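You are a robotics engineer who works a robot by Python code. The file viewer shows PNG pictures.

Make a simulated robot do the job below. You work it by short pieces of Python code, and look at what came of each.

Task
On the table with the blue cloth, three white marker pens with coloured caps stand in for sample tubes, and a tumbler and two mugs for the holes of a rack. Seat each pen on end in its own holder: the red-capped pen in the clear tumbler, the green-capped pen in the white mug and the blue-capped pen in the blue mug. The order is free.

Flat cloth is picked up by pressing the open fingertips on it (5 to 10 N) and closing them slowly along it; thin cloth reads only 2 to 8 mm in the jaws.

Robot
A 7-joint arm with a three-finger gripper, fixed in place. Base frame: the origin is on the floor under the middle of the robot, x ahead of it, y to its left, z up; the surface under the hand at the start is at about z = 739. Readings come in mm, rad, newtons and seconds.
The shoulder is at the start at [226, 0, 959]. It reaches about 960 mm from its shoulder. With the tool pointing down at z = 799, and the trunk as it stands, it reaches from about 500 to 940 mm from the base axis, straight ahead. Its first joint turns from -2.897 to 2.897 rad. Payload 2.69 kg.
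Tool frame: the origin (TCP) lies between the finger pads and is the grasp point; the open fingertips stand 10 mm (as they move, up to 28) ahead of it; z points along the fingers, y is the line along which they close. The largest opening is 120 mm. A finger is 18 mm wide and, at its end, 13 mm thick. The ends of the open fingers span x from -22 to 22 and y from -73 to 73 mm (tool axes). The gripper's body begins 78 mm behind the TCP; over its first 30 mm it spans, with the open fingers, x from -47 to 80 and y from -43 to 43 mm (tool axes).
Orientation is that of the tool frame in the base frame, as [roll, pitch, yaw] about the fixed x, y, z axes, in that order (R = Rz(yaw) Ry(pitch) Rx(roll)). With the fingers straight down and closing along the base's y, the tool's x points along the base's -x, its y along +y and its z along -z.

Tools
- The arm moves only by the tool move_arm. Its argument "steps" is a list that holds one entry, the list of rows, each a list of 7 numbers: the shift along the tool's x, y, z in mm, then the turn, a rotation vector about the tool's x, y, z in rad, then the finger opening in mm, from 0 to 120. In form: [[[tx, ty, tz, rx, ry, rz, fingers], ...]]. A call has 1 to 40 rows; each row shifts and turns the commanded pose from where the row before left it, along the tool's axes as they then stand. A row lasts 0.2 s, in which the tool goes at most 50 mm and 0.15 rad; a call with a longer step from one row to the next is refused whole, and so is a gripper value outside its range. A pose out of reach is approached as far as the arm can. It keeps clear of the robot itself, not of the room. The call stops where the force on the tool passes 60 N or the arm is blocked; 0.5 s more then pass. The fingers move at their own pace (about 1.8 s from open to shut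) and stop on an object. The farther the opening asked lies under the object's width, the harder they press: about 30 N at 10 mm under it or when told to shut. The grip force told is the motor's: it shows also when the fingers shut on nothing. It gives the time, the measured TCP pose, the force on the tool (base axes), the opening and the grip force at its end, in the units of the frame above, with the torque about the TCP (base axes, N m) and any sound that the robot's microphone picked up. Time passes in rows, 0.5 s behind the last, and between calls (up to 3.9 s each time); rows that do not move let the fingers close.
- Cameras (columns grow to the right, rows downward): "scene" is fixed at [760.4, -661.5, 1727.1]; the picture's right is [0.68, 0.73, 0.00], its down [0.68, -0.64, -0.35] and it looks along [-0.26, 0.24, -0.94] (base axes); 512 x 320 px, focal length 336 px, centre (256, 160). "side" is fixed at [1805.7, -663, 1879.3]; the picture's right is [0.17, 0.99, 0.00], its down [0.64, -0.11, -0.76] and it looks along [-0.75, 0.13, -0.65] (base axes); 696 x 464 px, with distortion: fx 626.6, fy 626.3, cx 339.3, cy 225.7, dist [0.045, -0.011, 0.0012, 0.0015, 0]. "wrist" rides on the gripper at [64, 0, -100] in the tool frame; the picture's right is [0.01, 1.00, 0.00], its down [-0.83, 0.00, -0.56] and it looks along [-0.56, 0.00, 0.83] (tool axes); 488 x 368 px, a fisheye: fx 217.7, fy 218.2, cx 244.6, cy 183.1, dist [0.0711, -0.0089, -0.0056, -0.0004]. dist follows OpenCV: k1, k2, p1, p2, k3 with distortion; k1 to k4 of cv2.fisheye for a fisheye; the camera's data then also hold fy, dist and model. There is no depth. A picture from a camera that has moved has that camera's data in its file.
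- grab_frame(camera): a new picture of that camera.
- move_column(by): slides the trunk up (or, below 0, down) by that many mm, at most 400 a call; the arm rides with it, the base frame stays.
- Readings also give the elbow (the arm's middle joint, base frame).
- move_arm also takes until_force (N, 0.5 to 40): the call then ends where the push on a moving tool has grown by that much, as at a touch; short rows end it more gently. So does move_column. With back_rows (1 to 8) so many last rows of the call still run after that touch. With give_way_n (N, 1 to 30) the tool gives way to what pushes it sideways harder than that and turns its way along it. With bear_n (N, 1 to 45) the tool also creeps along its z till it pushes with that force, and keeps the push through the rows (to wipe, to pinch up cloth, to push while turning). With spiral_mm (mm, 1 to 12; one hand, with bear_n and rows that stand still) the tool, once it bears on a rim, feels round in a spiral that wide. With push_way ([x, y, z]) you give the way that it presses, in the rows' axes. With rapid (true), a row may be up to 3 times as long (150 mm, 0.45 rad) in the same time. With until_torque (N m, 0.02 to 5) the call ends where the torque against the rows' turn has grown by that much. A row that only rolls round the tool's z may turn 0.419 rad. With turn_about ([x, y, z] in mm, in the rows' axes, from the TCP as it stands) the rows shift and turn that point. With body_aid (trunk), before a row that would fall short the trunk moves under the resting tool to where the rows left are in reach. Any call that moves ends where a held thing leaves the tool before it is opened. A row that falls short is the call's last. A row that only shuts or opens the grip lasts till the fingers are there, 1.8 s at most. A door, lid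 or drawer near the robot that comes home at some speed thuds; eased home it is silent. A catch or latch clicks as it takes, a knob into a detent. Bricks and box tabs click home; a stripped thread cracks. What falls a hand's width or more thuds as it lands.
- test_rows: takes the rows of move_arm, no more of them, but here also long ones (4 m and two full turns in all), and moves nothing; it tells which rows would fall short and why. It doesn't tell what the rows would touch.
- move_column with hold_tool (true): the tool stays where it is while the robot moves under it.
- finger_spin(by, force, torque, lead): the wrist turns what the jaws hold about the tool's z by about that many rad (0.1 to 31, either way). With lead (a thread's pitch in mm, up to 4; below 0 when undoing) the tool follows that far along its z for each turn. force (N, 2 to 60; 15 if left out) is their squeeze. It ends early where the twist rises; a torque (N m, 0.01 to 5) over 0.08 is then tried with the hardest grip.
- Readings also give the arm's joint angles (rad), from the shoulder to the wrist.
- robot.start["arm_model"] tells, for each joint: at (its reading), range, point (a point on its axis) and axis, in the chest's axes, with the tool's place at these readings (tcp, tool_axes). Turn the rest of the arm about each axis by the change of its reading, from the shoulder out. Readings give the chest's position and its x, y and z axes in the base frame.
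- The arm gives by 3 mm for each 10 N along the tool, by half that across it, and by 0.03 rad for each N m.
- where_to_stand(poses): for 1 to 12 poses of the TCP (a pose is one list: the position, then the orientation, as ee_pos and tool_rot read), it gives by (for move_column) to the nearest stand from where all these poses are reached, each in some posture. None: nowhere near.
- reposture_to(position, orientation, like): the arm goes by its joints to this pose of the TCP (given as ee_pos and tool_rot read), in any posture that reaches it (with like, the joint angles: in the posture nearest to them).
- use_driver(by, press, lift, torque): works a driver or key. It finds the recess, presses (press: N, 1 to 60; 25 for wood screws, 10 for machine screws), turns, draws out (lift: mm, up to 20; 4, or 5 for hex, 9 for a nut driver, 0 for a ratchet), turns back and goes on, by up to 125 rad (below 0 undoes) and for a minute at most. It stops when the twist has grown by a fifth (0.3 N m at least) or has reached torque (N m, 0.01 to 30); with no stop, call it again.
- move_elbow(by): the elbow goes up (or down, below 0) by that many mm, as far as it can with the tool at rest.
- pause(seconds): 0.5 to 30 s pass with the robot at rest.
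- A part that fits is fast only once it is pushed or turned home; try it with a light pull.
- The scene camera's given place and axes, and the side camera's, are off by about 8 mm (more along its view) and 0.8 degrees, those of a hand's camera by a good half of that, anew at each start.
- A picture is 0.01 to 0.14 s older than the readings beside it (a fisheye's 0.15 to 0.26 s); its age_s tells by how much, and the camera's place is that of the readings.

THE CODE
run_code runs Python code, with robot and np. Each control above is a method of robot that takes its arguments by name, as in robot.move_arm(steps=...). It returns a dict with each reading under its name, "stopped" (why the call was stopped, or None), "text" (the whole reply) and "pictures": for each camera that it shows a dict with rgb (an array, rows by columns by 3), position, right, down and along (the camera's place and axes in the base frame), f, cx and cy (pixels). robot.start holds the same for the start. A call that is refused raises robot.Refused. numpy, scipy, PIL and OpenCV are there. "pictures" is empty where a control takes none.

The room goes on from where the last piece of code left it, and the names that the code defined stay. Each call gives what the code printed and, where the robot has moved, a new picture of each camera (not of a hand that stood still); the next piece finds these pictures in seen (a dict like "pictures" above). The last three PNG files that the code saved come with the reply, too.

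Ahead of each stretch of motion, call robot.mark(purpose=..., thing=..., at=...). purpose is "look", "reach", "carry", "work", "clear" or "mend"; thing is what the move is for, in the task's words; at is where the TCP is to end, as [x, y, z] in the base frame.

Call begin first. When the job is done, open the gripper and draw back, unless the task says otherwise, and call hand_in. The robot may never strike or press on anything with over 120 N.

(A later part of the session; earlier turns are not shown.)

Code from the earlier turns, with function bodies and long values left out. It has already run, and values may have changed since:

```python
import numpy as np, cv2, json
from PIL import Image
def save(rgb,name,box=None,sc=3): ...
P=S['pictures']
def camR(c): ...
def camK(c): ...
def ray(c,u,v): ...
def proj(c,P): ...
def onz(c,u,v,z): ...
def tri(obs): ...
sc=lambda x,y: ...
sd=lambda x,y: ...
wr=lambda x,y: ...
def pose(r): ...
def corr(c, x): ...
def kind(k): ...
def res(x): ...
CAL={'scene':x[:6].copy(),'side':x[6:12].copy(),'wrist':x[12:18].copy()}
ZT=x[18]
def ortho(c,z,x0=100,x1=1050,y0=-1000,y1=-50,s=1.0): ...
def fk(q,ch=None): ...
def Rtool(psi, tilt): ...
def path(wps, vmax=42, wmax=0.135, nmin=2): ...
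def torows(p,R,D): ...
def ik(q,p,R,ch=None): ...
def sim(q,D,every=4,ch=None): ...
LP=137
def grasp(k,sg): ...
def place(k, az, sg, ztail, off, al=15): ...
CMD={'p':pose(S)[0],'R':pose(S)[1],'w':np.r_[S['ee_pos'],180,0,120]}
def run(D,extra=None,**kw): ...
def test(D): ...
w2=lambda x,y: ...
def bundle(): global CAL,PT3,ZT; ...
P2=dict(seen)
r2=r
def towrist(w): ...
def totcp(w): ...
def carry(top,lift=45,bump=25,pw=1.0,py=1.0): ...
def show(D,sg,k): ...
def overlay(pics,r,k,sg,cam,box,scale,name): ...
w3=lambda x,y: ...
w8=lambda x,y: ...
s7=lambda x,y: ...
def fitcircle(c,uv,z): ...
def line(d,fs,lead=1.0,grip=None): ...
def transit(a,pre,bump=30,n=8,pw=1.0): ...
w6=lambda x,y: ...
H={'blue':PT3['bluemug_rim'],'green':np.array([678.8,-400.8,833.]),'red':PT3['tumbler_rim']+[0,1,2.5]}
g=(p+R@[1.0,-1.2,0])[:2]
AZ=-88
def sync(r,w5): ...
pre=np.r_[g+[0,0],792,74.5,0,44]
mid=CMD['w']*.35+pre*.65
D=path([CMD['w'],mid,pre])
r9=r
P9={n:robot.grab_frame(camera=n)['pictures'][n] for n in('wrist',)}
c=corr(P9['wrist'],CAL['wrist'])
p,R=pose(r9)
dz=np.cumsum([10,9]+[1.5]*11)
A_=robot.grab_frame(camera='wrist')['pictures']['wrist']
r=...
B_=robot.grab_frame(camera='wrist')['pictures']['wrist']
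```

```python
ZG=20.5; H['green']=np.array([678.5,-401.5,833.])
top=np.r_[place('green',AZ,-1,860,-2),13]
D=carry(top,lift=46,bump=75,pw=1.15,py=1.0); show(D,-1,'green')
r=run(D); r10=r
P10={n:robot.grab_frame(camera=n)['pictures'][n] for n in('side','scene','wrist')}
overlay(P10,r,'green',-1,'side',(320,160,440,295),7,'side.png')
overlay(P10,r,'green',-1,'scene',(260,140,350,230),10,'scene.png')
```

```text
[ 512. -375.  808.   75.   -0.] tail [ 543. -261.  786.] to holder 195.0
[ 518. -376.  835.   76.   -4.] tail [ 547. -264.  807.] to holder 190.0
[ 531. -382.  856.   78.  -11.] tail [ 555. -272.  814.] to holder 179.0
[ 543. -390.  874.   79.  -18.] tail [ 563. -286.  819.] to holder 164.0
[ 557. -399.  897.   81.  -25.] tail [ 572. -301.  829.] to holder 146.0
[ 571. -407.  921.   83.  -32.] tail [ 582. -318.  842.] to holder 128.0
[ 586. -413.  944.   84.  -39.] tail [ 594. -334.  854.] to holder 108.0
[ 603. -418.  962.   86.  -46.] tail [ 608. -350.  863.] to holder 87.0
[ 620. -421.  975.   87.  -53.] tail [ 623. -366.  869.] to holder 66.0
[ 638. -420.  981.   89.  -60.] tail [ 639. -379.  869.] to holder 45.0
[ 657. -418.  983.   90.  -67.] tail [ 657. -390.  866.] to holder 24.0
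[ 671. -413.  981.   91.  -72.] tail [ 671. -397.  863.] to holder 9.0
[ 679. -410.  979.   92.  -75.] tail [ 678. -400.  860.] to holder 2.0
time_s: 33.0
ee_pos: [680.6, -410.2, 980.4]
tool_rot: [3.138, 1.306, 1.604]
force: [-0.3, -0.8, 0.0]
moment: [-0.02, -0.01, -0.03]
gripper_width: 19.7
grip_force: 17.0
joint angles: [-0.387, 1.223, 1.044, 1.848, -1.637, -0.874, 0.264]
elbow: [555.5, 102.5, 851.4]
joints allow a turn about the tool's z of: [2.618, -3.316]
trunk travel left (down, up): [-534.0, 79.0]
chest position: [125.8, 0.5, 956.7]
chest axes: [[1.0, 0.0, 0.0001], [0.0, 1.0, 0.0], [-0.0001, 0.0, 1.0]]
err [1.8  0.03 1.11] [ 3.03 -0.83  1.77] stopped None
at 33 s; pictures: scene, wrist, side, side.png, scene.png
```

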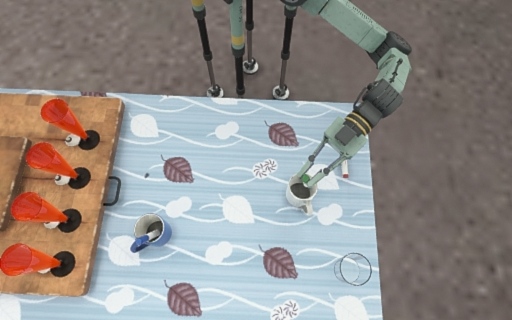

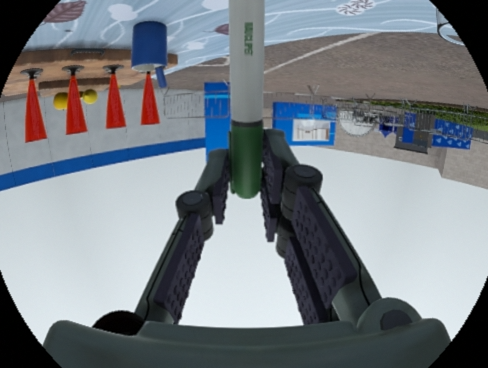

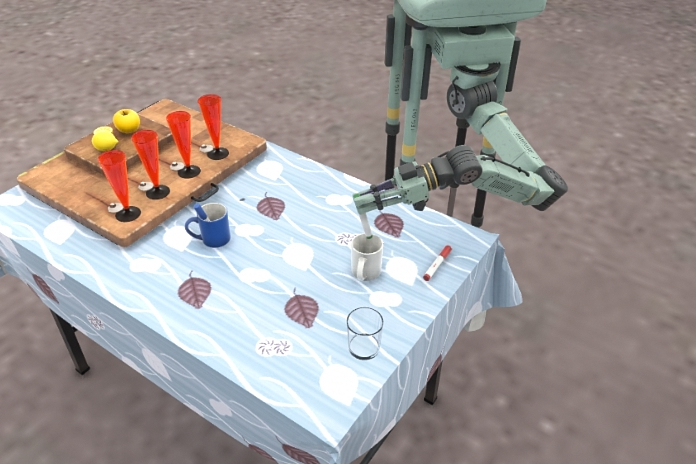

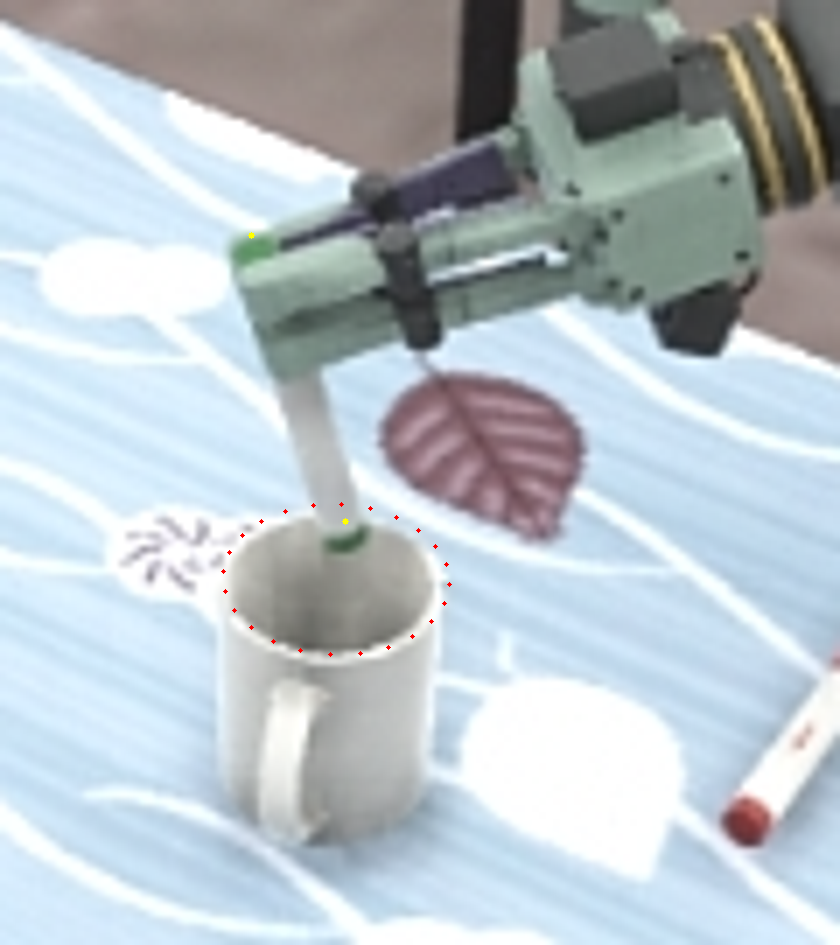

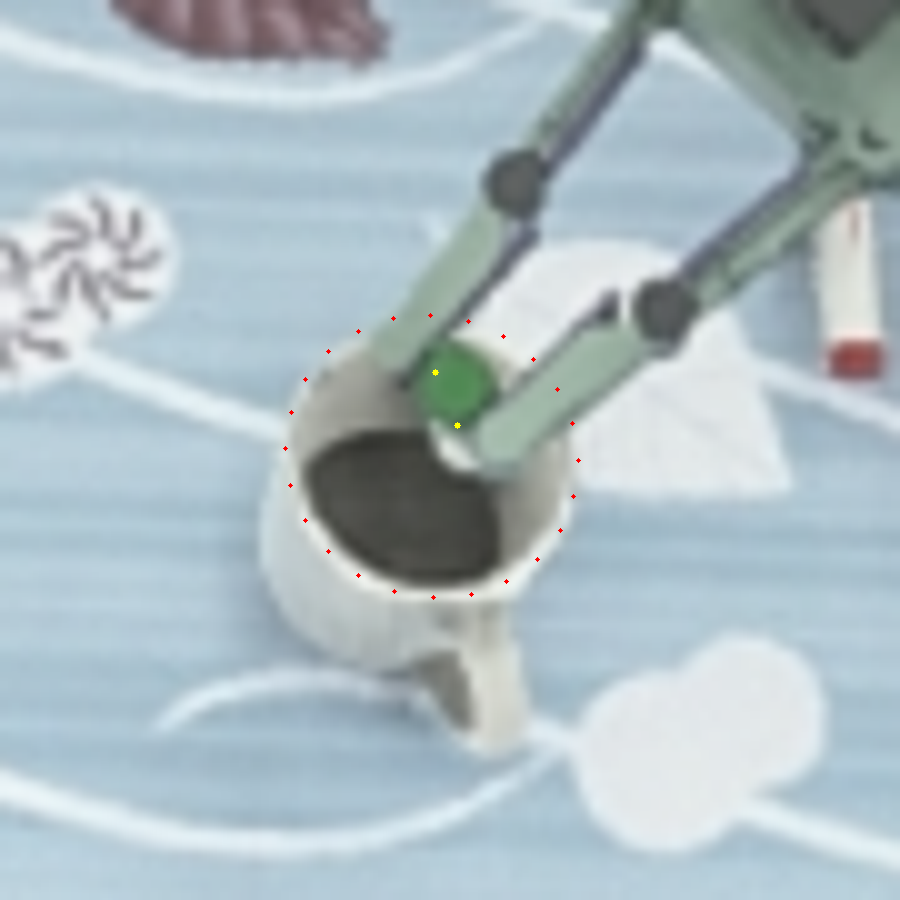

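```python
cs=corr(P10['side'],CAL['side']); cc=corr(P10['scene'],CAL['scene']); p,R=pose(r10)
s7=lambda x,y:(320+x/7-.5,160+y/7-.5); c10=lambda x,y:(260+x/10-.5,140+y/10-.5)
cap,e=tri([(cs,s7(255,247)),(cc,c10(455,385))]); print('cap',cap,e,R.T@(cap-p))
rimc,e=tri([(cs,s7(332,584)),(cc,c10(432,456))]); print('rim',rimc,e)
tail=cap+R[:,0]*LP; print('tail',tail,(proj(cs,tail)+.5-[320,160])*7)
corner=tri([(cs,(498,234)),(cc,(366,102))])[0]; print('corner',corner)
D=line([-4,2,-113],(.14,.4,.67,.88,1),lead=1.6); q=sim(r10['joint angles'],D,ch=r10['chest position'])
ps=fk(q,r10['chest position'])[2]
seg=ps[3]+np.linspace(0,1,50)[:,None]*(ps[5]-ps[3])
edges=np.vstack([corner+np.linspace(0,300,60)[:,None]*d for d in(np.array([-.707,-.707,0]),np.array([.72,-.69,0]))])
print('forearm axis to table edge',np.linalg.norm(seg[:,None]-edges[None],axis=2).min())
save(P10['side']['rgb'],'arm.png',(400,70,600,340),4)
```

```text
cap [ 686.76 -434.04  992.35] [0.6, 0.6] [-17.82   5.3   20.08]
rim [ 678.83 -402.02  830.8 ] [0.9, 0.9]
tail [ 685.57 -398.2   860.12] [[351.08 532.36]]
corner [612.88 -21.26 744.74]
3 [ 675. -408.  880.   92.  -75.] [-0.46  1.03  1.18  1.9  -1.56 -0.82  0.39] elb [524. 112. 784.] wr [ 667. -181.  941.] 
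4 [ 675. -408.  866.   92.  -75.] [-0.47  1.01  1.2   1.89 -1.55 -0.81  0.42] elb [519. 112. 776.] wr [ 667. -181.  927.] 
forearm axis to table edge 98.38332018856194
at 33 s; pictures: arm.png
```

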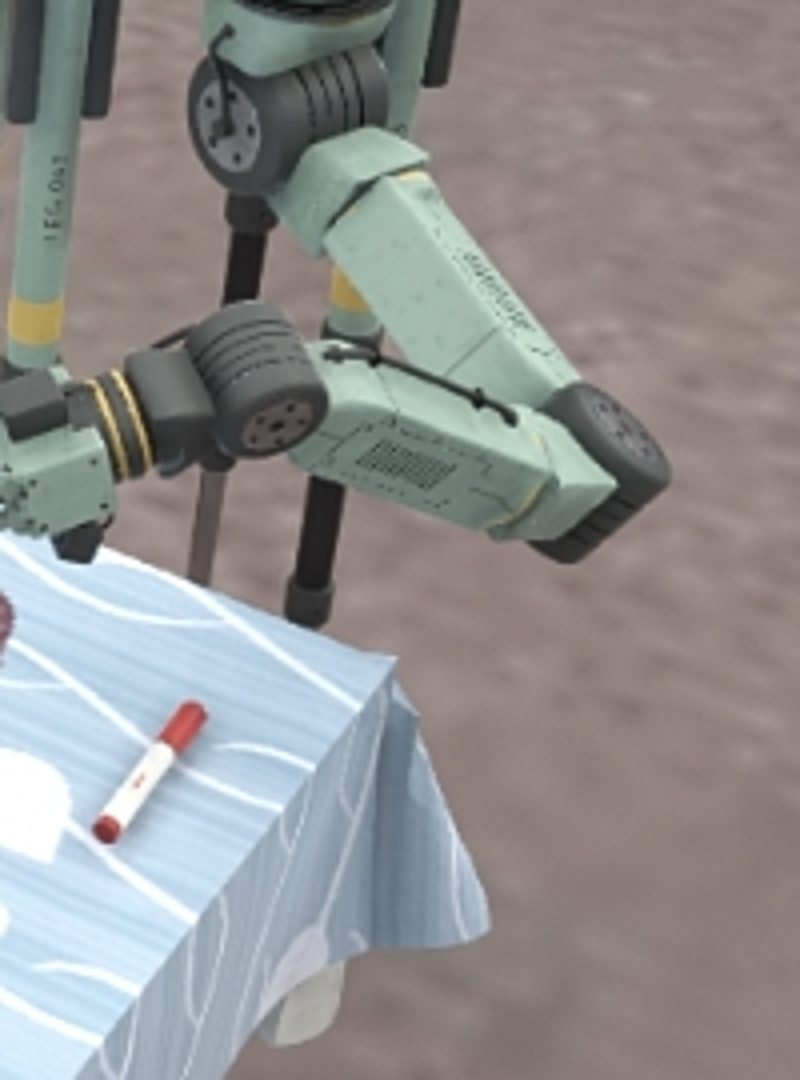

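```python
r=run(line([-5,1,-107],(.14,.4,.67,.88,1),lead=1.6))
if r['stopped'] is None and np.linalg.norm(r['force'])<2.5:
    r=run(line([0,0,-8],(.25,.5,.75,1)),until_force=2.5)
    if r['stopped']: CMD['p'][2]=CMD['w'][2]=r['ee_pos'][2]
P11={n:robot.grab_frame(camera=n)['pictures'][n] for n in('side','wrist')}; r11=r
overlay(P11,r,'green',-1,'side',(320,180,440,295),7,'side.png')
overlay(P11,r,'green',-1,'wrist',(120,0,370,250),4,'wrist.png')
```

```text
time_s: 34.3
ee_pos: [674.9, -407.6, 875.1]
tool_rot: [3.14, 1.306, 1.604]
force: [0.4, -0.5, -0.5]
moment: [0.01, 0.04, 0.01]
gripper_width: 19.7
grip_force: 16.4
joint angles: [-0.464, 1.023, 1.189, 1.892, -1.559, -0.817, 0.408]
elbow: [521.4, 111.0, 779.3]
joints allow a turn about the tool's z of: [2.443, -3.316]
trunk travel left (down, up): [-534.0, 79.0]
chest position: [125.1, 1.2, 957.3]
chest axes: [[1.0, 0.0, -0.0001], [0.0, 1.0, 0.0], [0.0001, 0.0, 1.0]]
err [1.1  1.63 2.81] [ 3.01 -0.31 -0.17] stopped None
time_s: 35.4
ee_pos: [674.8, -407.5, 867.2]
tool_rot: [3.137, 1.307, 1.602]
force: [0.4, -0.1, 0.3]
moment: [-0.02, 0.01, 0.0]
gripper_width: 19.7
grip_force: 16.4
joint angles: [-0.469, 1.009, 1.199, 1.895, -1.548, -0.812, 0.417]
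elbow: [519.7, 113.1, 773.9]
joints allow a turn about the tool's z of: [2.443, -3.316]
trunk travel left (down, up): [-534.0, 79.0]
chest position: [125.0, 1.2, 957.3]
chest axes: [[1.0, 0.0, 0.0], [0.0, 1.0, -0.0001], [0.0, 0.0001, 1.0]]
err [1.   1.73 2.91] [ 2.04 -1.13  0.73] stopped None
at 35 s; pictures: scene, wrist, side, side.png, wrist.png
```

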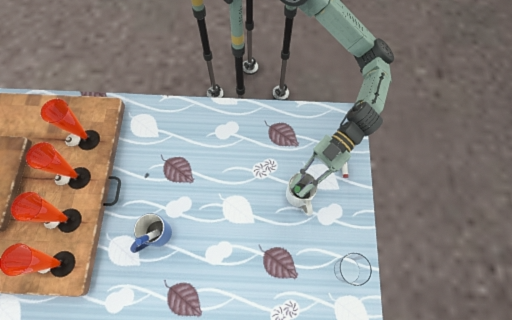

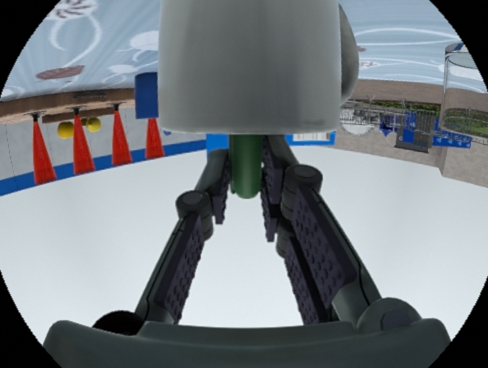

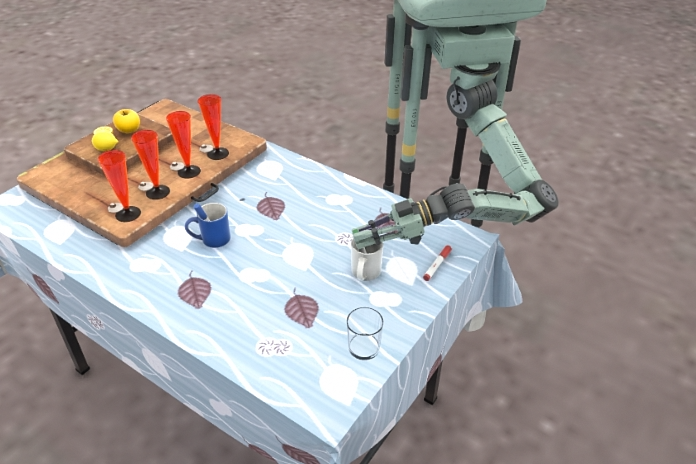

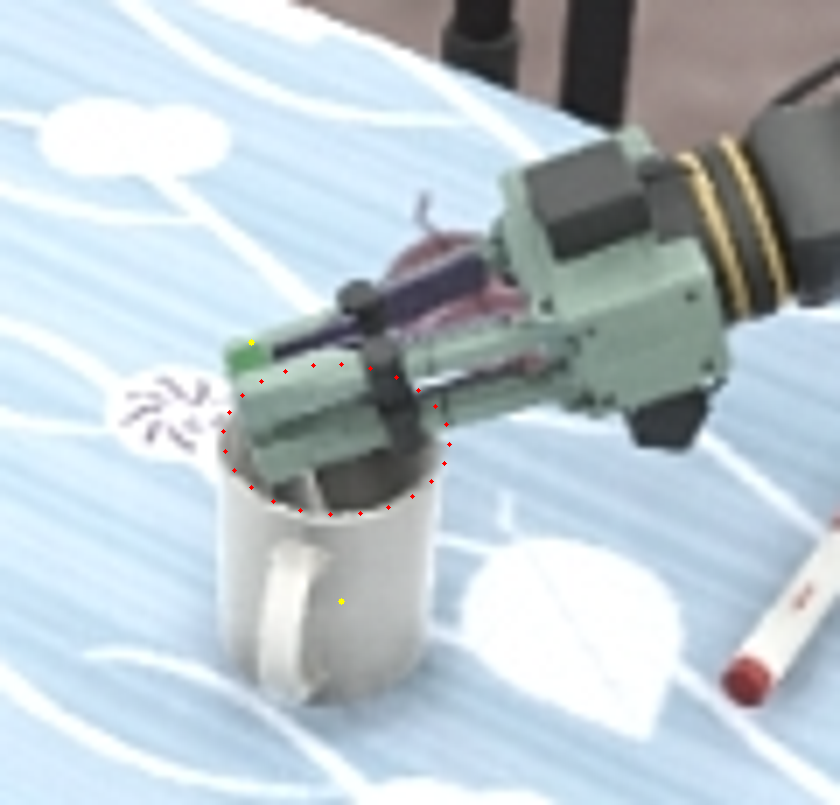

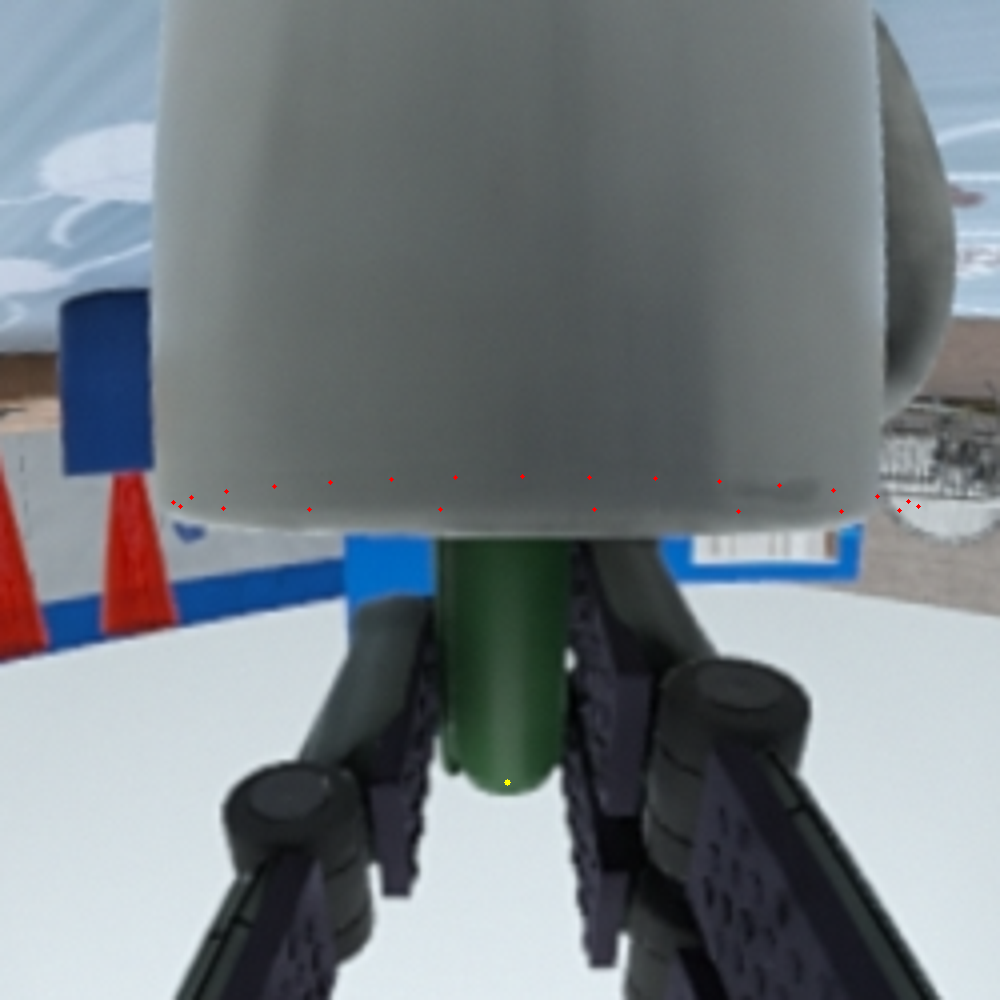

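```python
DG=19
g,psi=grasp('red',1); print(g,psi)
a=CMD['w'].copy(); a[5]=46
b=a.copy(); b[:3]+=Rtool(*a[3:5])@[-20,0,-45]
pre=np.r_[g,800,psi,0,46]
m=b*.5+pre*.5; m[2]=882
D=path([b,m,pre])
HP=np.array([[sx*22,sy*38,z] for sx in(-1,1) for sy in(-1,1) for z in(28,-20)]+[[sx,sy*43,-78] for sx in(-47,80) for sy in(-1,1)]+[[85,0,-110]])
def clear(D,k,top=None):
    out=[]
    for d in D:
        Q=d[:3]+HP@Rtool(*d[3:5]).T; dr=np.maximum(np.linalg.norm(Q[:,:2]-H[k][:2],axis=1)-42,0); dz=np.maximum(Q[:,2]-(top or 835),0); out.append(np.hypot(dr,dz).min())
    return np.round(out)
print(D.round(0),clear(D,'green')); q=sim(r['joint angles'],[b]+list(D),ch=r['chest position'])
t=test([a,b]+list(D))
```

```text
[ 651.37 -182.02] 137.73946860129388
[[ 672. -365.  895.   93.  -73.   46.]
 [ 670. -353.  895.   96.  -68.   46.]
 [ 669. -338.  893.  100.  -62.   46.]
 [ 667. -323.  891.  104.  -56.   46.]
 [ 665. -307.  889.  107.  -50.   46.]
 [ 664. -292.  886.  111.  -44.   46.]
 [ 662. -276.  882.  115.  -38.   46.]
 [ 660. -261.  876.  119.  -31.   46.]
 [ 658. -246.  867.  122.  -25.   46.]
 [ 657. -230.  854.  126.  -19.   46.]
 [ 655. -215.  838.  130.  -13.   46.]
 [ 653. -200.  821.  133.   -7.   46.]
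 [ 652. -188.  808.  136.   -2.   46.]
 [ 651. -182.  800.  138.    0.   46.]] [ 31.  29.  33.  40.  51.  55.  58.  64.  74.  87. 103. 119. 124. 123.]
3 [ 669. -338.  893.  100.  -62.] [-0.61  1.2   1.19  2.06 -1.46 -0.99  0.07] elb [523. 169. 839.] wr [ 633. -133. 1004.] 
7 [ 662. -276.  882.  115.  -38.] [-0.62  1.48  1.2   2.1  -1.46 -1.32 -0.33] elb [537. 184. 936.] wr [ 602. -146. 1069.] 
11 [ 655. -215.  838.  130.  -13.] [-0.58  1.62  1.3   2.01 -1.61 -1.6  -0.56] elb [544. 169. 983.] wr [ 621. -174. 1068.] 
14 [ 651. -182.  800.  138.    0.] [-0.55  1.62  1.4   1.92 -1.68 -1.71 -0.64] elb [549. 161. 982.] wr [ 651. -182. 1035.] 
every row is in reach
at 35 s; pictures: scene, wrist, side
```

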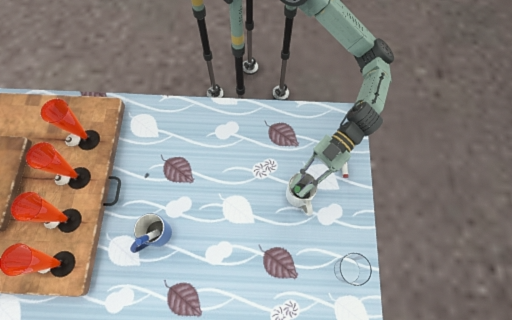

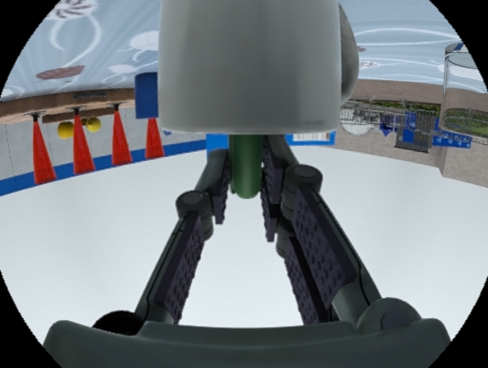

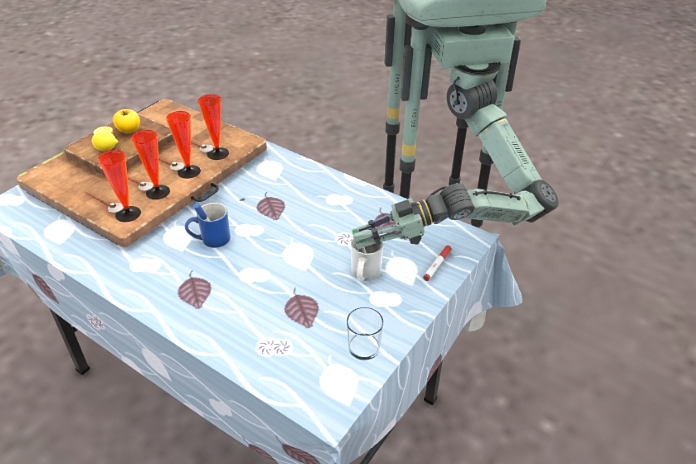

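```python
robot.mark(purpose='clear',thing='green-capped pen',at=[float(v) for v in b[:3]])
r=run([a,a+(b-a)*.4,b])
if r['stopped'] is None:
    robot.mark(purpose='reach',thing='red-capped pen',at=[float(g[0]),float(g[1]),768.])
    r=run(D)
r12=r; P12={n:robot.grab_frame(camera=n)['pictures'][n] for n in('side','wrist')}
save(P12['wrist']['rgb'],'wrist2.png',(170,90,330,290),6)
overlay(P12,r,'red',1,'wrist',(0,0,488,368),3,'wrist.png')
```

```text
time_s: 37.2
ee_pos: [674.6, -371.5, 894.6]
tool_rot: [3.136, 1.305, 1.602]
force: [-0.7, 0.2, -0.1]
moment: [0.0, 0.01, 0.01]
gripper_width: 45.6
grip_force: 0.0
joint angles: [-0.545, 1.035, 1.161, 1.95, -1.614, -0.867, 0.408]
elbow: [512.0, 137.3, 786.4]
joints allow a turn about the tool's z of: [2.443, -4.189]
trunk travel left (down, up): [-534.0, 79.0]
chest position: [125.0, 1.3, 957.6]
chest axes: [[1.0, 0.0, 0.0], [0.0, 1.0, -0.0001], [0.0, 0.0001, 1.0]]
err [ 2.13 -0.53 -0.65] [ 4.04 -1.33  1.7 ] stopped None
time_s: 40.5
ee_pos: [652.3, -180.6, 801.7]
tool_rot: [-3.14, -0.006, 2.406]
force: [0.5, 0.3, 1.0]
moment: [0.0, 0.05, -0.01]
gripper_width: 45.6
grip_force: 0.1
joint angles: [-0.559, 1.625, 1.405, 1.92, -1.684, -1.712, -0.639]
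elbow: [547.8, 161.0, 981.2]
joints allow a turn about the tool's z of: [3.665, -2.443]
trunk travel left (down, up): [-534.0, 79.0]
chest position: [125.0, 1.2, 957.7]
chest axes: [[1.0, 0.0, 0.0], [0.0, 1.0, 0.0], [0.0, 0.0, 1.0]]
err [0.93 1.42 1.7 ] [2.85 5.51 2.  ] stopped None
at 40 s; pictures: scene, wrist, side, wrist2.png, wrist.png
```

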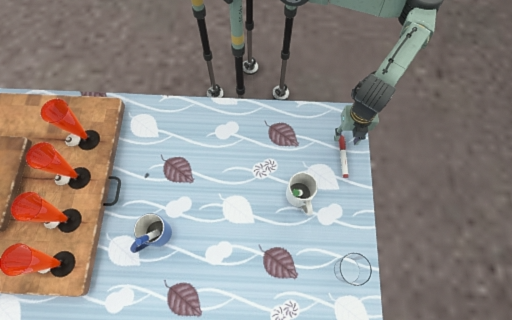

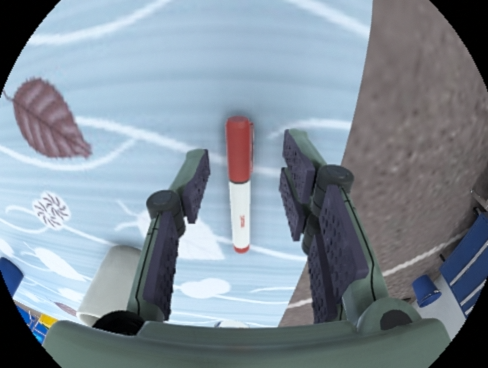

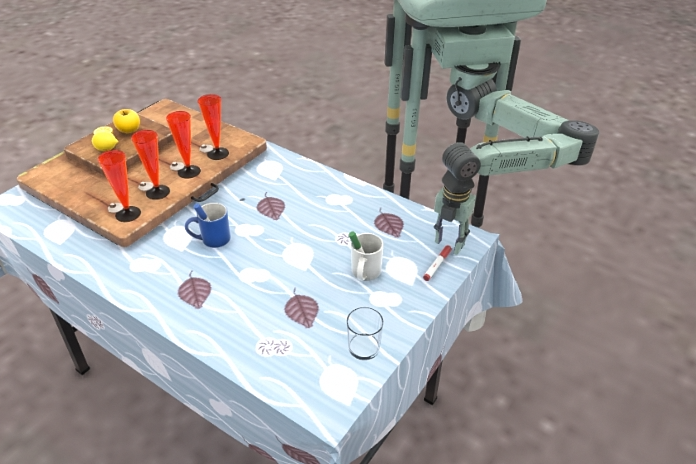

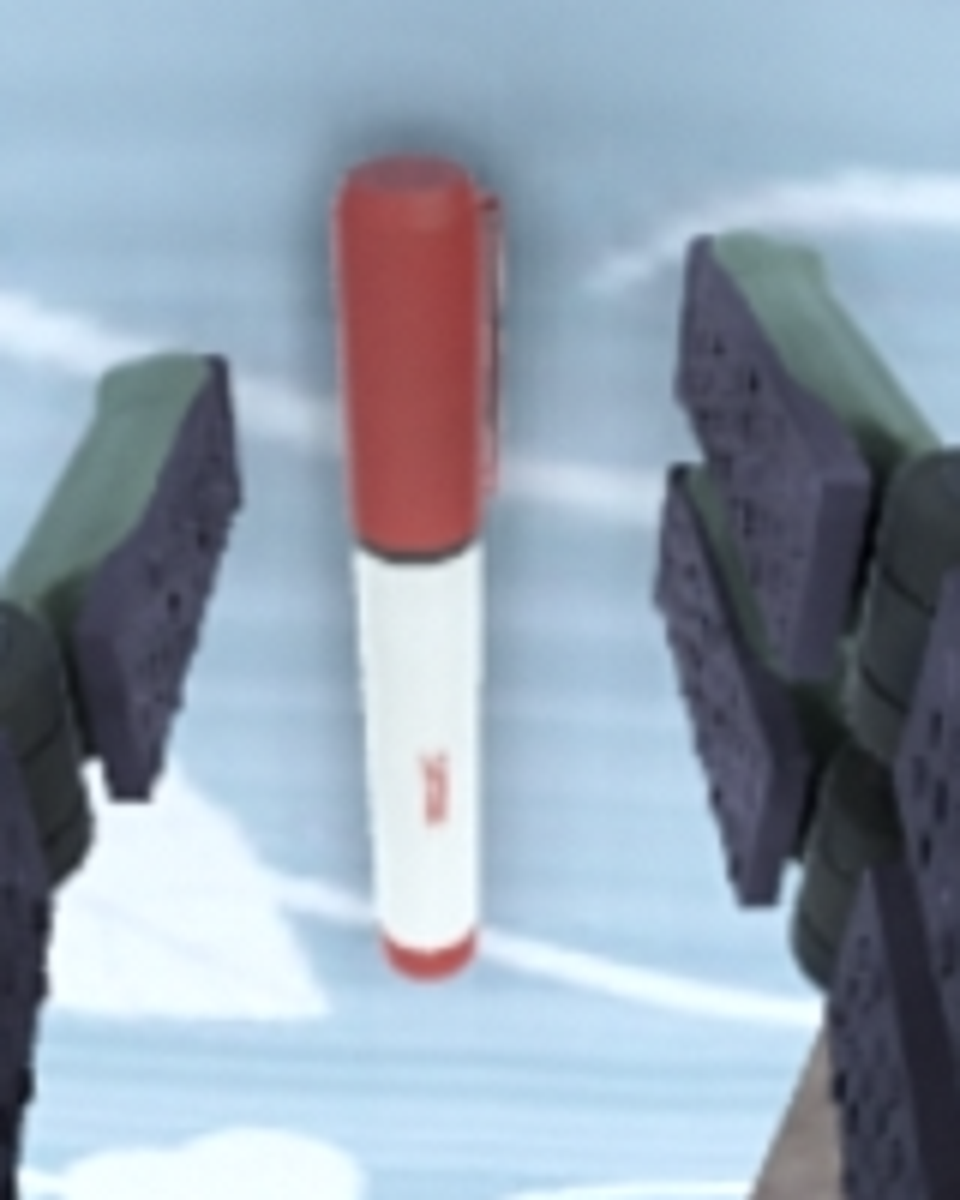

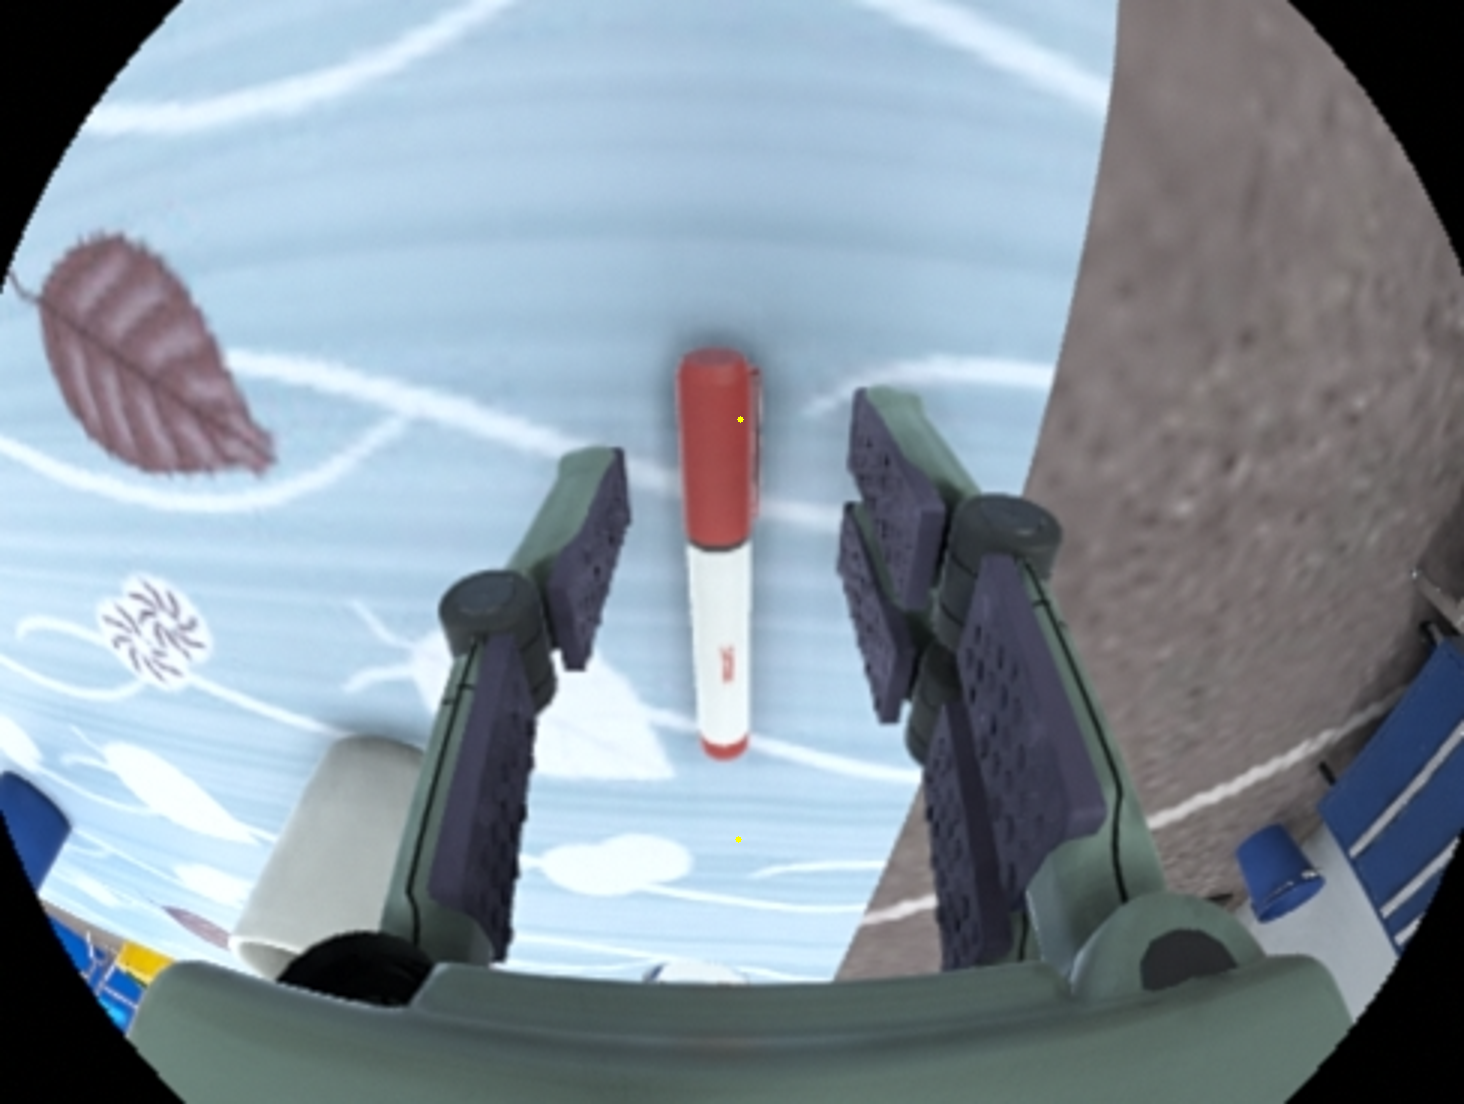

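```python
c=corr(P12['wrist'],CAL['wrist']); p,R=pose(r12); w7=lambda x,y:(170+x/6-.5,90+y/6-.5)
for n,u,z in(('cap end',w7(408,175),9),('cap mid',w7(412,370),9),('clip',w7(502,370),7),('body',w7(427,880),9),('tail',w7(430,948),9),('joint top',w7(416,556),18)):
    print(n,R.T@(onz(c,*u,ZT+z)-p))
# same measure on the blue pen while it was held
c2=corr(P2['wrist'],CAL['wrist']); p2,R2=pose(r2)
print('blue held',R2.T@(onz(c2,*wr(730,417),ZT+9)-p2),R2.T@(onz(c2,*wr(731,640),ZT+18)-p2))
save(P['side']['rgb'],'tumbler.png',(335,298,395,368),14)
```

```text
cap end [19.54 -5.79 57.25]
cap mid [-5.59 -5.67 57.1 ]
clip [-6.53  5.66 59.07]
body [-96.96  -4.81  56.55]
tail [-114.41   -4.51   56.44]
joint top [-27.34  -5.3   47.96]
blue held [18.97 -1.66 24.78] [-29.2   -1.82  15.87]
at 40 s; pictures: tumbler.png
```

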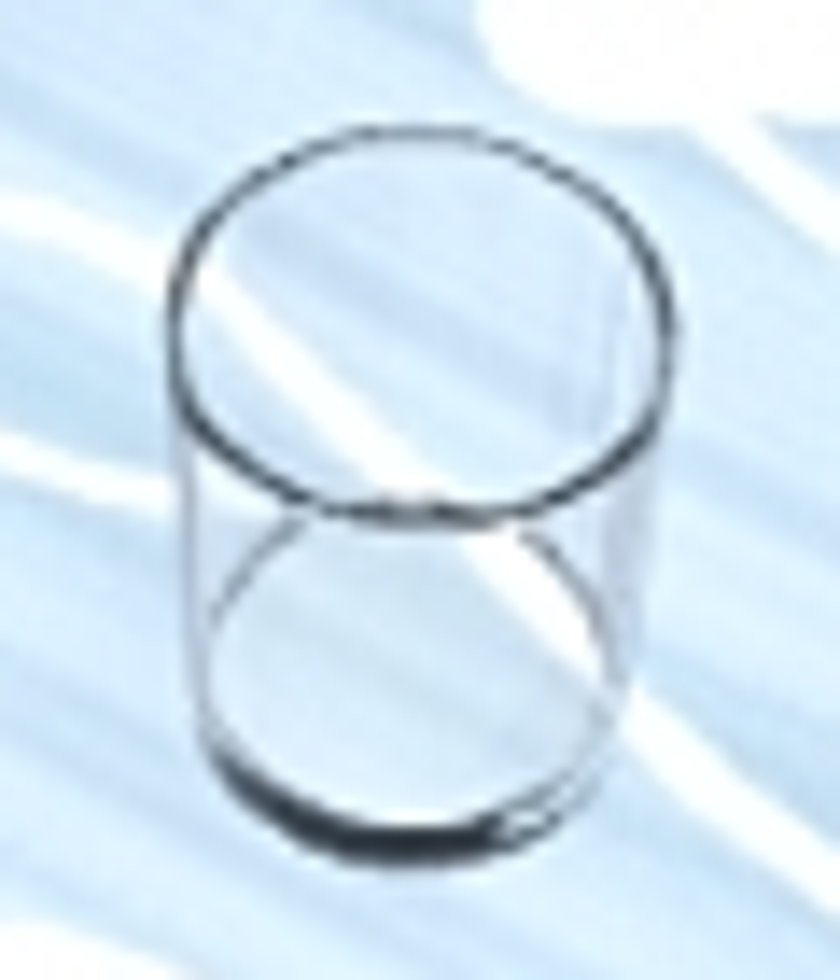

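```python
g=(p+R@[0,-5.6,0])[:2]
a=CMD['w']; b=np.r_[g,768.0,a[3]+.6,0,40]
D=[np.r_[(a+(b-a)*min(1,f*1.6))[:2],a[2]+(b[2]-a[2])*f,(a+(b-a)*min(1,f*1.6))[3:]] for f in(.3,.68,.9,1)]
r=run(D); r13=r
A_=robot.grab_frame(camera='wrist')['pictures']['wrist']; save(A_['rgb'],'wrist2.png',(170,90,330,290),6)
print(R.T@(pose(r)[0]-p))
```

```text
time_s: 41.8
ee_pos: [650.3, -184.4, 770.9]
tool_rot: [-3.139, -0.004, 2.412]
force: [0.4, -0.1, -0.1]
moment: [0.02, 0.0, 0.03]
gripper_width: 40.1
grip_force: 0.1
joint angles: [-0.559, 1.58, 1.452, 1.939, -1.625, -1.679, -0.658]
elbow: [547.6, 162.9, 967.8]
joints allow a turn about the tool's z of: [3.665, -2.269]
trunk travel left (down, up): [-534.0, 79.0]
chest position: [125.0, 1.2, 957.6]
chest axes: [[1.0, 0.0, 0.0], [0.0, 1.0, 0.0], [0.0, 0.0, 1.0]]
err [1.76 0.35 2.9 ] [ 0.73  4.71 -2.47] stopped None
[-1.25 -4.11 30.8 ]
at 42 s; pictures: scene, wrist, side, wrist2.png
```

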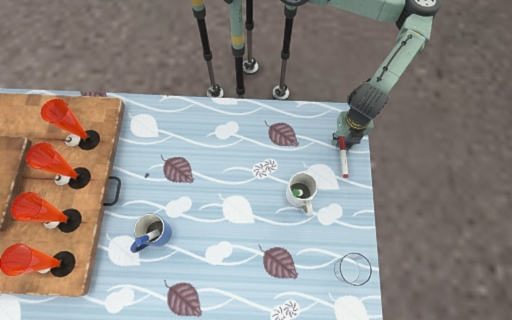

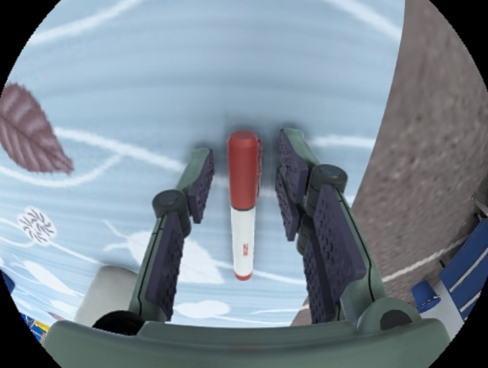

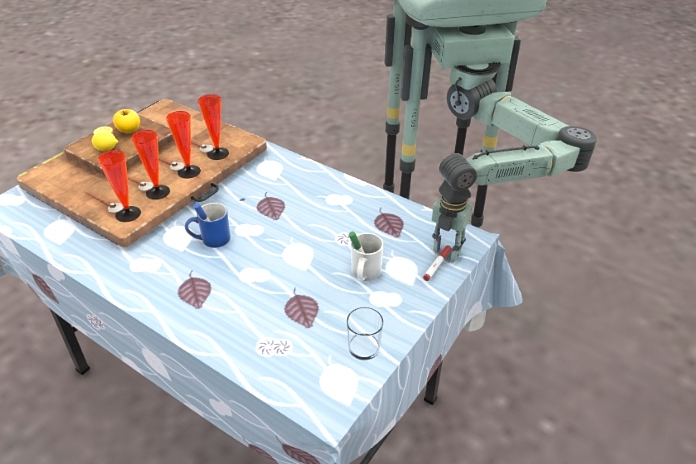

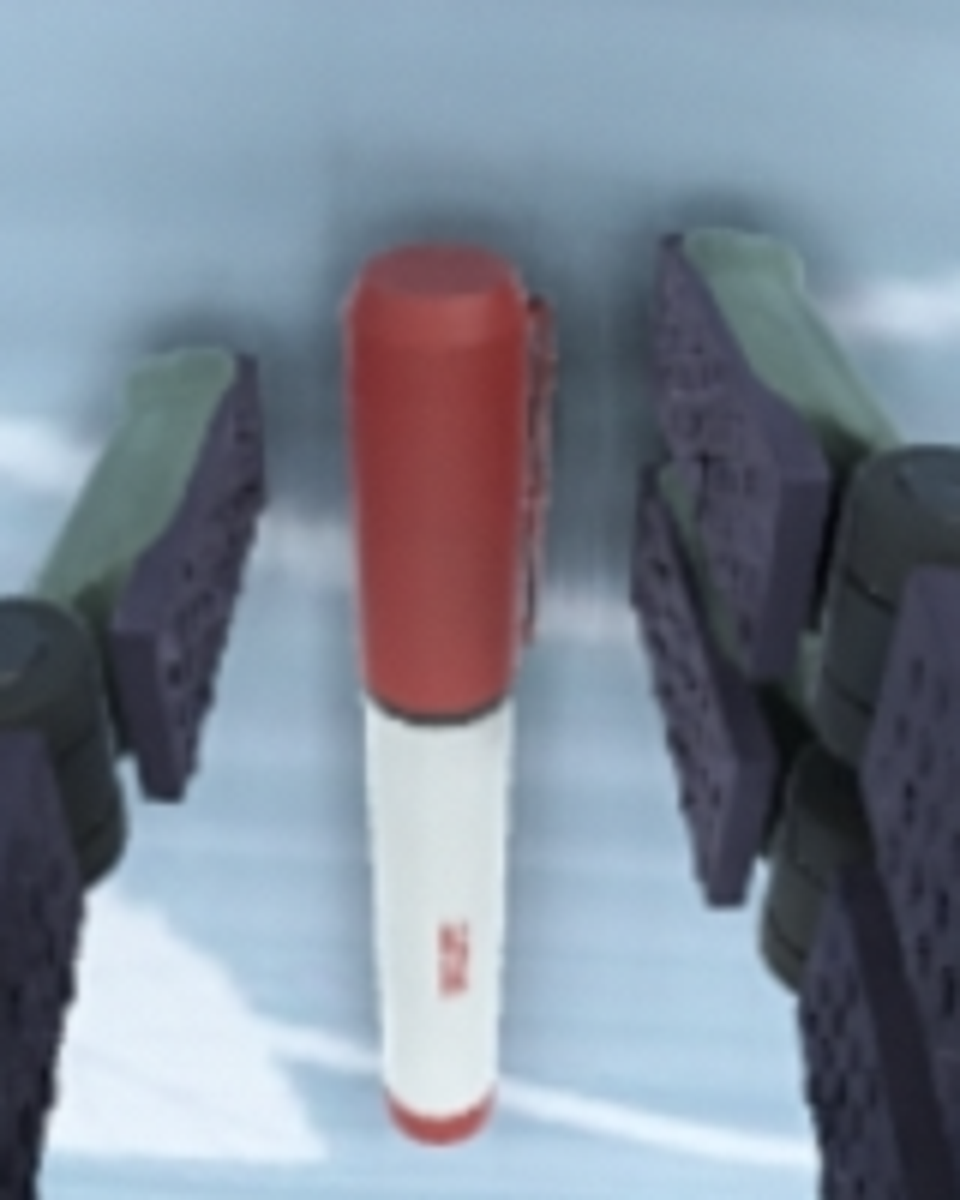

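```python
b=CMD['w'].copy(); b[:3]+=CMD['R']@[1.5,-2.0,2.5]; b[5]=34
r=run([b],extra=[[0,0,0,0,0,0,30],[0,0,0,0,0,0,13]]); r14=r
A_=robot.grab_frame(camera='wrist')['pictures']['wrist']; save(A_['rgb'],'wrist2.png',(170,90,330,290),6)
DG=18.5; AZ=-35; H['red']=np.array([922.,-458.5,832.])
top=np.r_[place('red',AZ,1,862,-2),13]
keep=dict(CMD); L0=line([0,0,17],np.cumsum([2,3,5,7])/17); CMD['w']=L0[-1]
D=np.vstack([L0,carry(top,lift=45,bump=60,pw=1.0,py=1.3)]); CMD.update(keep)
show(D,1,'red'); print('hand to white mug+pen',clear(D,'green',880))
print('tail to white mug',np.round([np.linalg.norm((d[:3]+Rtool(*d[3:5])@[-(LP-DG),0,ZG]-H['green'])[:2]) for d in D]))
low=np.r_[place('red',AZ,1,746,-4),13]
q=sim(r['joint angles'],list(D)+list(path([top,low])),ch=r['chest position'])
t=test(list(D)+[low])
```

```text
time_s: 43.0
ee_pos: [648.3, -185.0, 768.0]
tool_rot: [3.139, 0.002, 2.417]
force: [0.9, 0.4, 2.0]
mean force: [0.61, 0.17, 3.23]
moment: [0.03, -0.09, -0.01]
gripper_width: 20.1
grip_force: 18.9
joint angles: [-0.56, 1.578, 1.456, 1.953, -1.618, -1.676, -0.67]
elbow: [549.8, 161.6, 965.1]
joints allow a turn about the tool's z of: [3.665, -2.269]
trunk travel left (down, up): [-534.0, 79.0]
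chest position: [124.9, 1.2, 957.6]
chest axes: [[1.0, 0.0, 0.0002], [0.0, 1.0, 0.0], [-0.0002, 0.0, 1.0]]
err [2.21 0.25 2.5 ] [ 0.61 -3.22  2.52] stopped None
[ 646. -185.  768.  138.    0.] tail [ 735. -264.  747.] to holder 270.0
[ 646. -185.  770.  138.    0.] tail [ 735. -264.  750.] to holder 270.0
[ 646. -185.  776.  138.    0.] tail [ 735. -264.  755.] to holder 270.0
[ 646. -185.  782.  138.    0.] tail [ 735. -264.  762.] to holder 270.0
[ 646. -184.  799.  136.    1.] tail [ 731. -266.  776.] to holder 271.0
[ 646. -180.  816.  130.    3.] tail [ 722. -270.  790.] to holder 275.0
[ 645. -176.  826.  123.    5.] tail [ 709. -273.  795.] to holder 282.0
[ 645. -172.  832.  116.    7.] tail [ 696. -275.  796.] to holder 292.0
[ 645. -167.  838.  109.   10.] tail [ 682. -274.  797.] to holder 303.0
[ 650. -160.  844.  102.   12.] tail [ 673. -269.  798.] to holder 313.0
[ 660. -153.  849.   95.   15.] tail [ 669. -262.  799.] to holder 320.0
[ 672. -148.  855.   88.   17.] tail [ 668. -255.  800.] to holder 326.0
[ 684. -147.  861.   81.   20.] tail [ 668. -250.  802.] to holder 329.0
[ 700. -146.  869.   74.   23.] tail [ 672. -244.  805.] to holder 330.0
[ 719. -146.  878.   67.   25.] tail [ 680. -236.  809.] to holder 329.0
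[ 738. -146.  887.   60.   28.] tail [ 690. -228.  813.] to holder 327.0
[ 758. -149.  896.   53.   31.] tail [ 702. -222.  818.] to holder 323.0
[ 780. -158.  906.   46.   33.] tail [ 718. -221.  823.] to holder 313.0
[ 801. -170.  915.   39.   36.] tail [ 736. -223.  829.] to holder 300.0
[ 822. -184.  925.   32.   39.] tail [ 755. -225.  834.] to holder 287.0
[ 843. -202.  935.   25.   42.] tail [ 775. -233.  840.] to holder 269.0
[ 862. -223.  944.   18.   45.] tail [ 796. -245.  846.] to holder 248.0
[ 879. -246.  952.   11.   48.] tail [ 816. -258.  850.] to holder 226.0
[ 895. -272.  960.    4.   51.] tail [ 836. -277.  855.] to holder 201.0
[ 908. -301.  967.   -3.   54.] tail [ 855. -299.  859.] to holder 173.0
[ 916. -331.  973.   -9.   58.] tail [ 871. -323.  862.] to holder 144.0
[ 923. -362.  977.  -16.   61.] tail [ 886. -352.  864.] to holder 113.0
[ 927. -395.  980.  -22.   65.] tail [ 898. -383.  864.] to holder 80.0
[ 929. -427.  981.  -28.   69.] tail [ 909. -416.  863.] to holder 44.0
[ 929. -451.  982.  -33.   73.] tail [ 916. -443.  862.] to holder 17.0
[ 929. -464.  982.  -35.   75.] tail [ 920. -457.  862.] to holder 2.0
hand to white mug+pen [113. 113. 113. 113. 114. 117. 121. 127. 134. 142. 149. 149. 145. 143. 143. 144. 146. 145. 144. 145. 145. 144. 144. 144. 143. 142. 141. 140. 139.
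 140. 142.]
tail to white mug [148. 148. 148. 148. 145. 139. 132. 128. 128. 133. 140. 147. 152. 158. 165. 174. 181. 185. 188. 192. 194. 196. 199. 201. 204. 208. 213. 220. 231.
 242. 248.]
3 [ 646. -185.  782.  138.    0.] [-0.55  1.6   1.43  1.94 -1.65 -1.69 -0.67] elb [549. 160. 971.] wr [ 646. -185. 1018.] 
7 [ 645. -172.  832.  116.    7.] [-0.5   1.67  1.37  1.85 -1.76 -1.86 -0.27] elb [ 555.  142. 1002.] wr [ 658. -199. 1065.] 
11 [ 672. -148.  855.   88.   17.] [-0.44  1.74  1.4   1.77 -1.69 -2.    0.28] elb [ 559.  122. 1025.] wr [ 669. -219. 1079.] 
15 [ 738. -146.  887.   60.   28.] [-0.38  1.85  1.47  1.67 -1.49 -1.98  0.87] elb [ 559.   97. 1059.] wr [ 682. -241. 1095.] 
19 [ 822. -184.  925.   32.   39.] [-0.31  1.92  1.53  1.57 -1.25 -1.76  1.4 ] elb [ 558.   71. 1081.] wr [ 696. -262. 1108.] 
23 [ 895. -272.  960.    4.   51.] [-0.22  1.92  1.56  1.45 -1.04 -1.4   1.77] elb [ 563.   42. 1079.] wr [ 712. -286. 1108.] 
27 [ 927. -395.  980.  -22.   65.] [-0.13  1.84  1.58  1.34 -0.86 -0.94  2.  ] elb [ 574.   12. 1052.] wr [ 730. -314. 1080.] 
31 [ 929. -463.  968.  -35.   75.] [-0.07  1.73  1.59  1.28 -0.63 -0.66  1.98] elb [ 582.   -9. 1013.] wr [ 743. -333. 1029.] 
35 [ 928. -462.  866.  -35.   75.] [-0.08  1.54  1.62  1.3  -0.36 -0.64  1.84] elb [586.  -6. 946.] wr [ 741. -332.  927.] 
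every row is in reach
at 43 s; pictures: scene, wrist, side, wrist2.png
```

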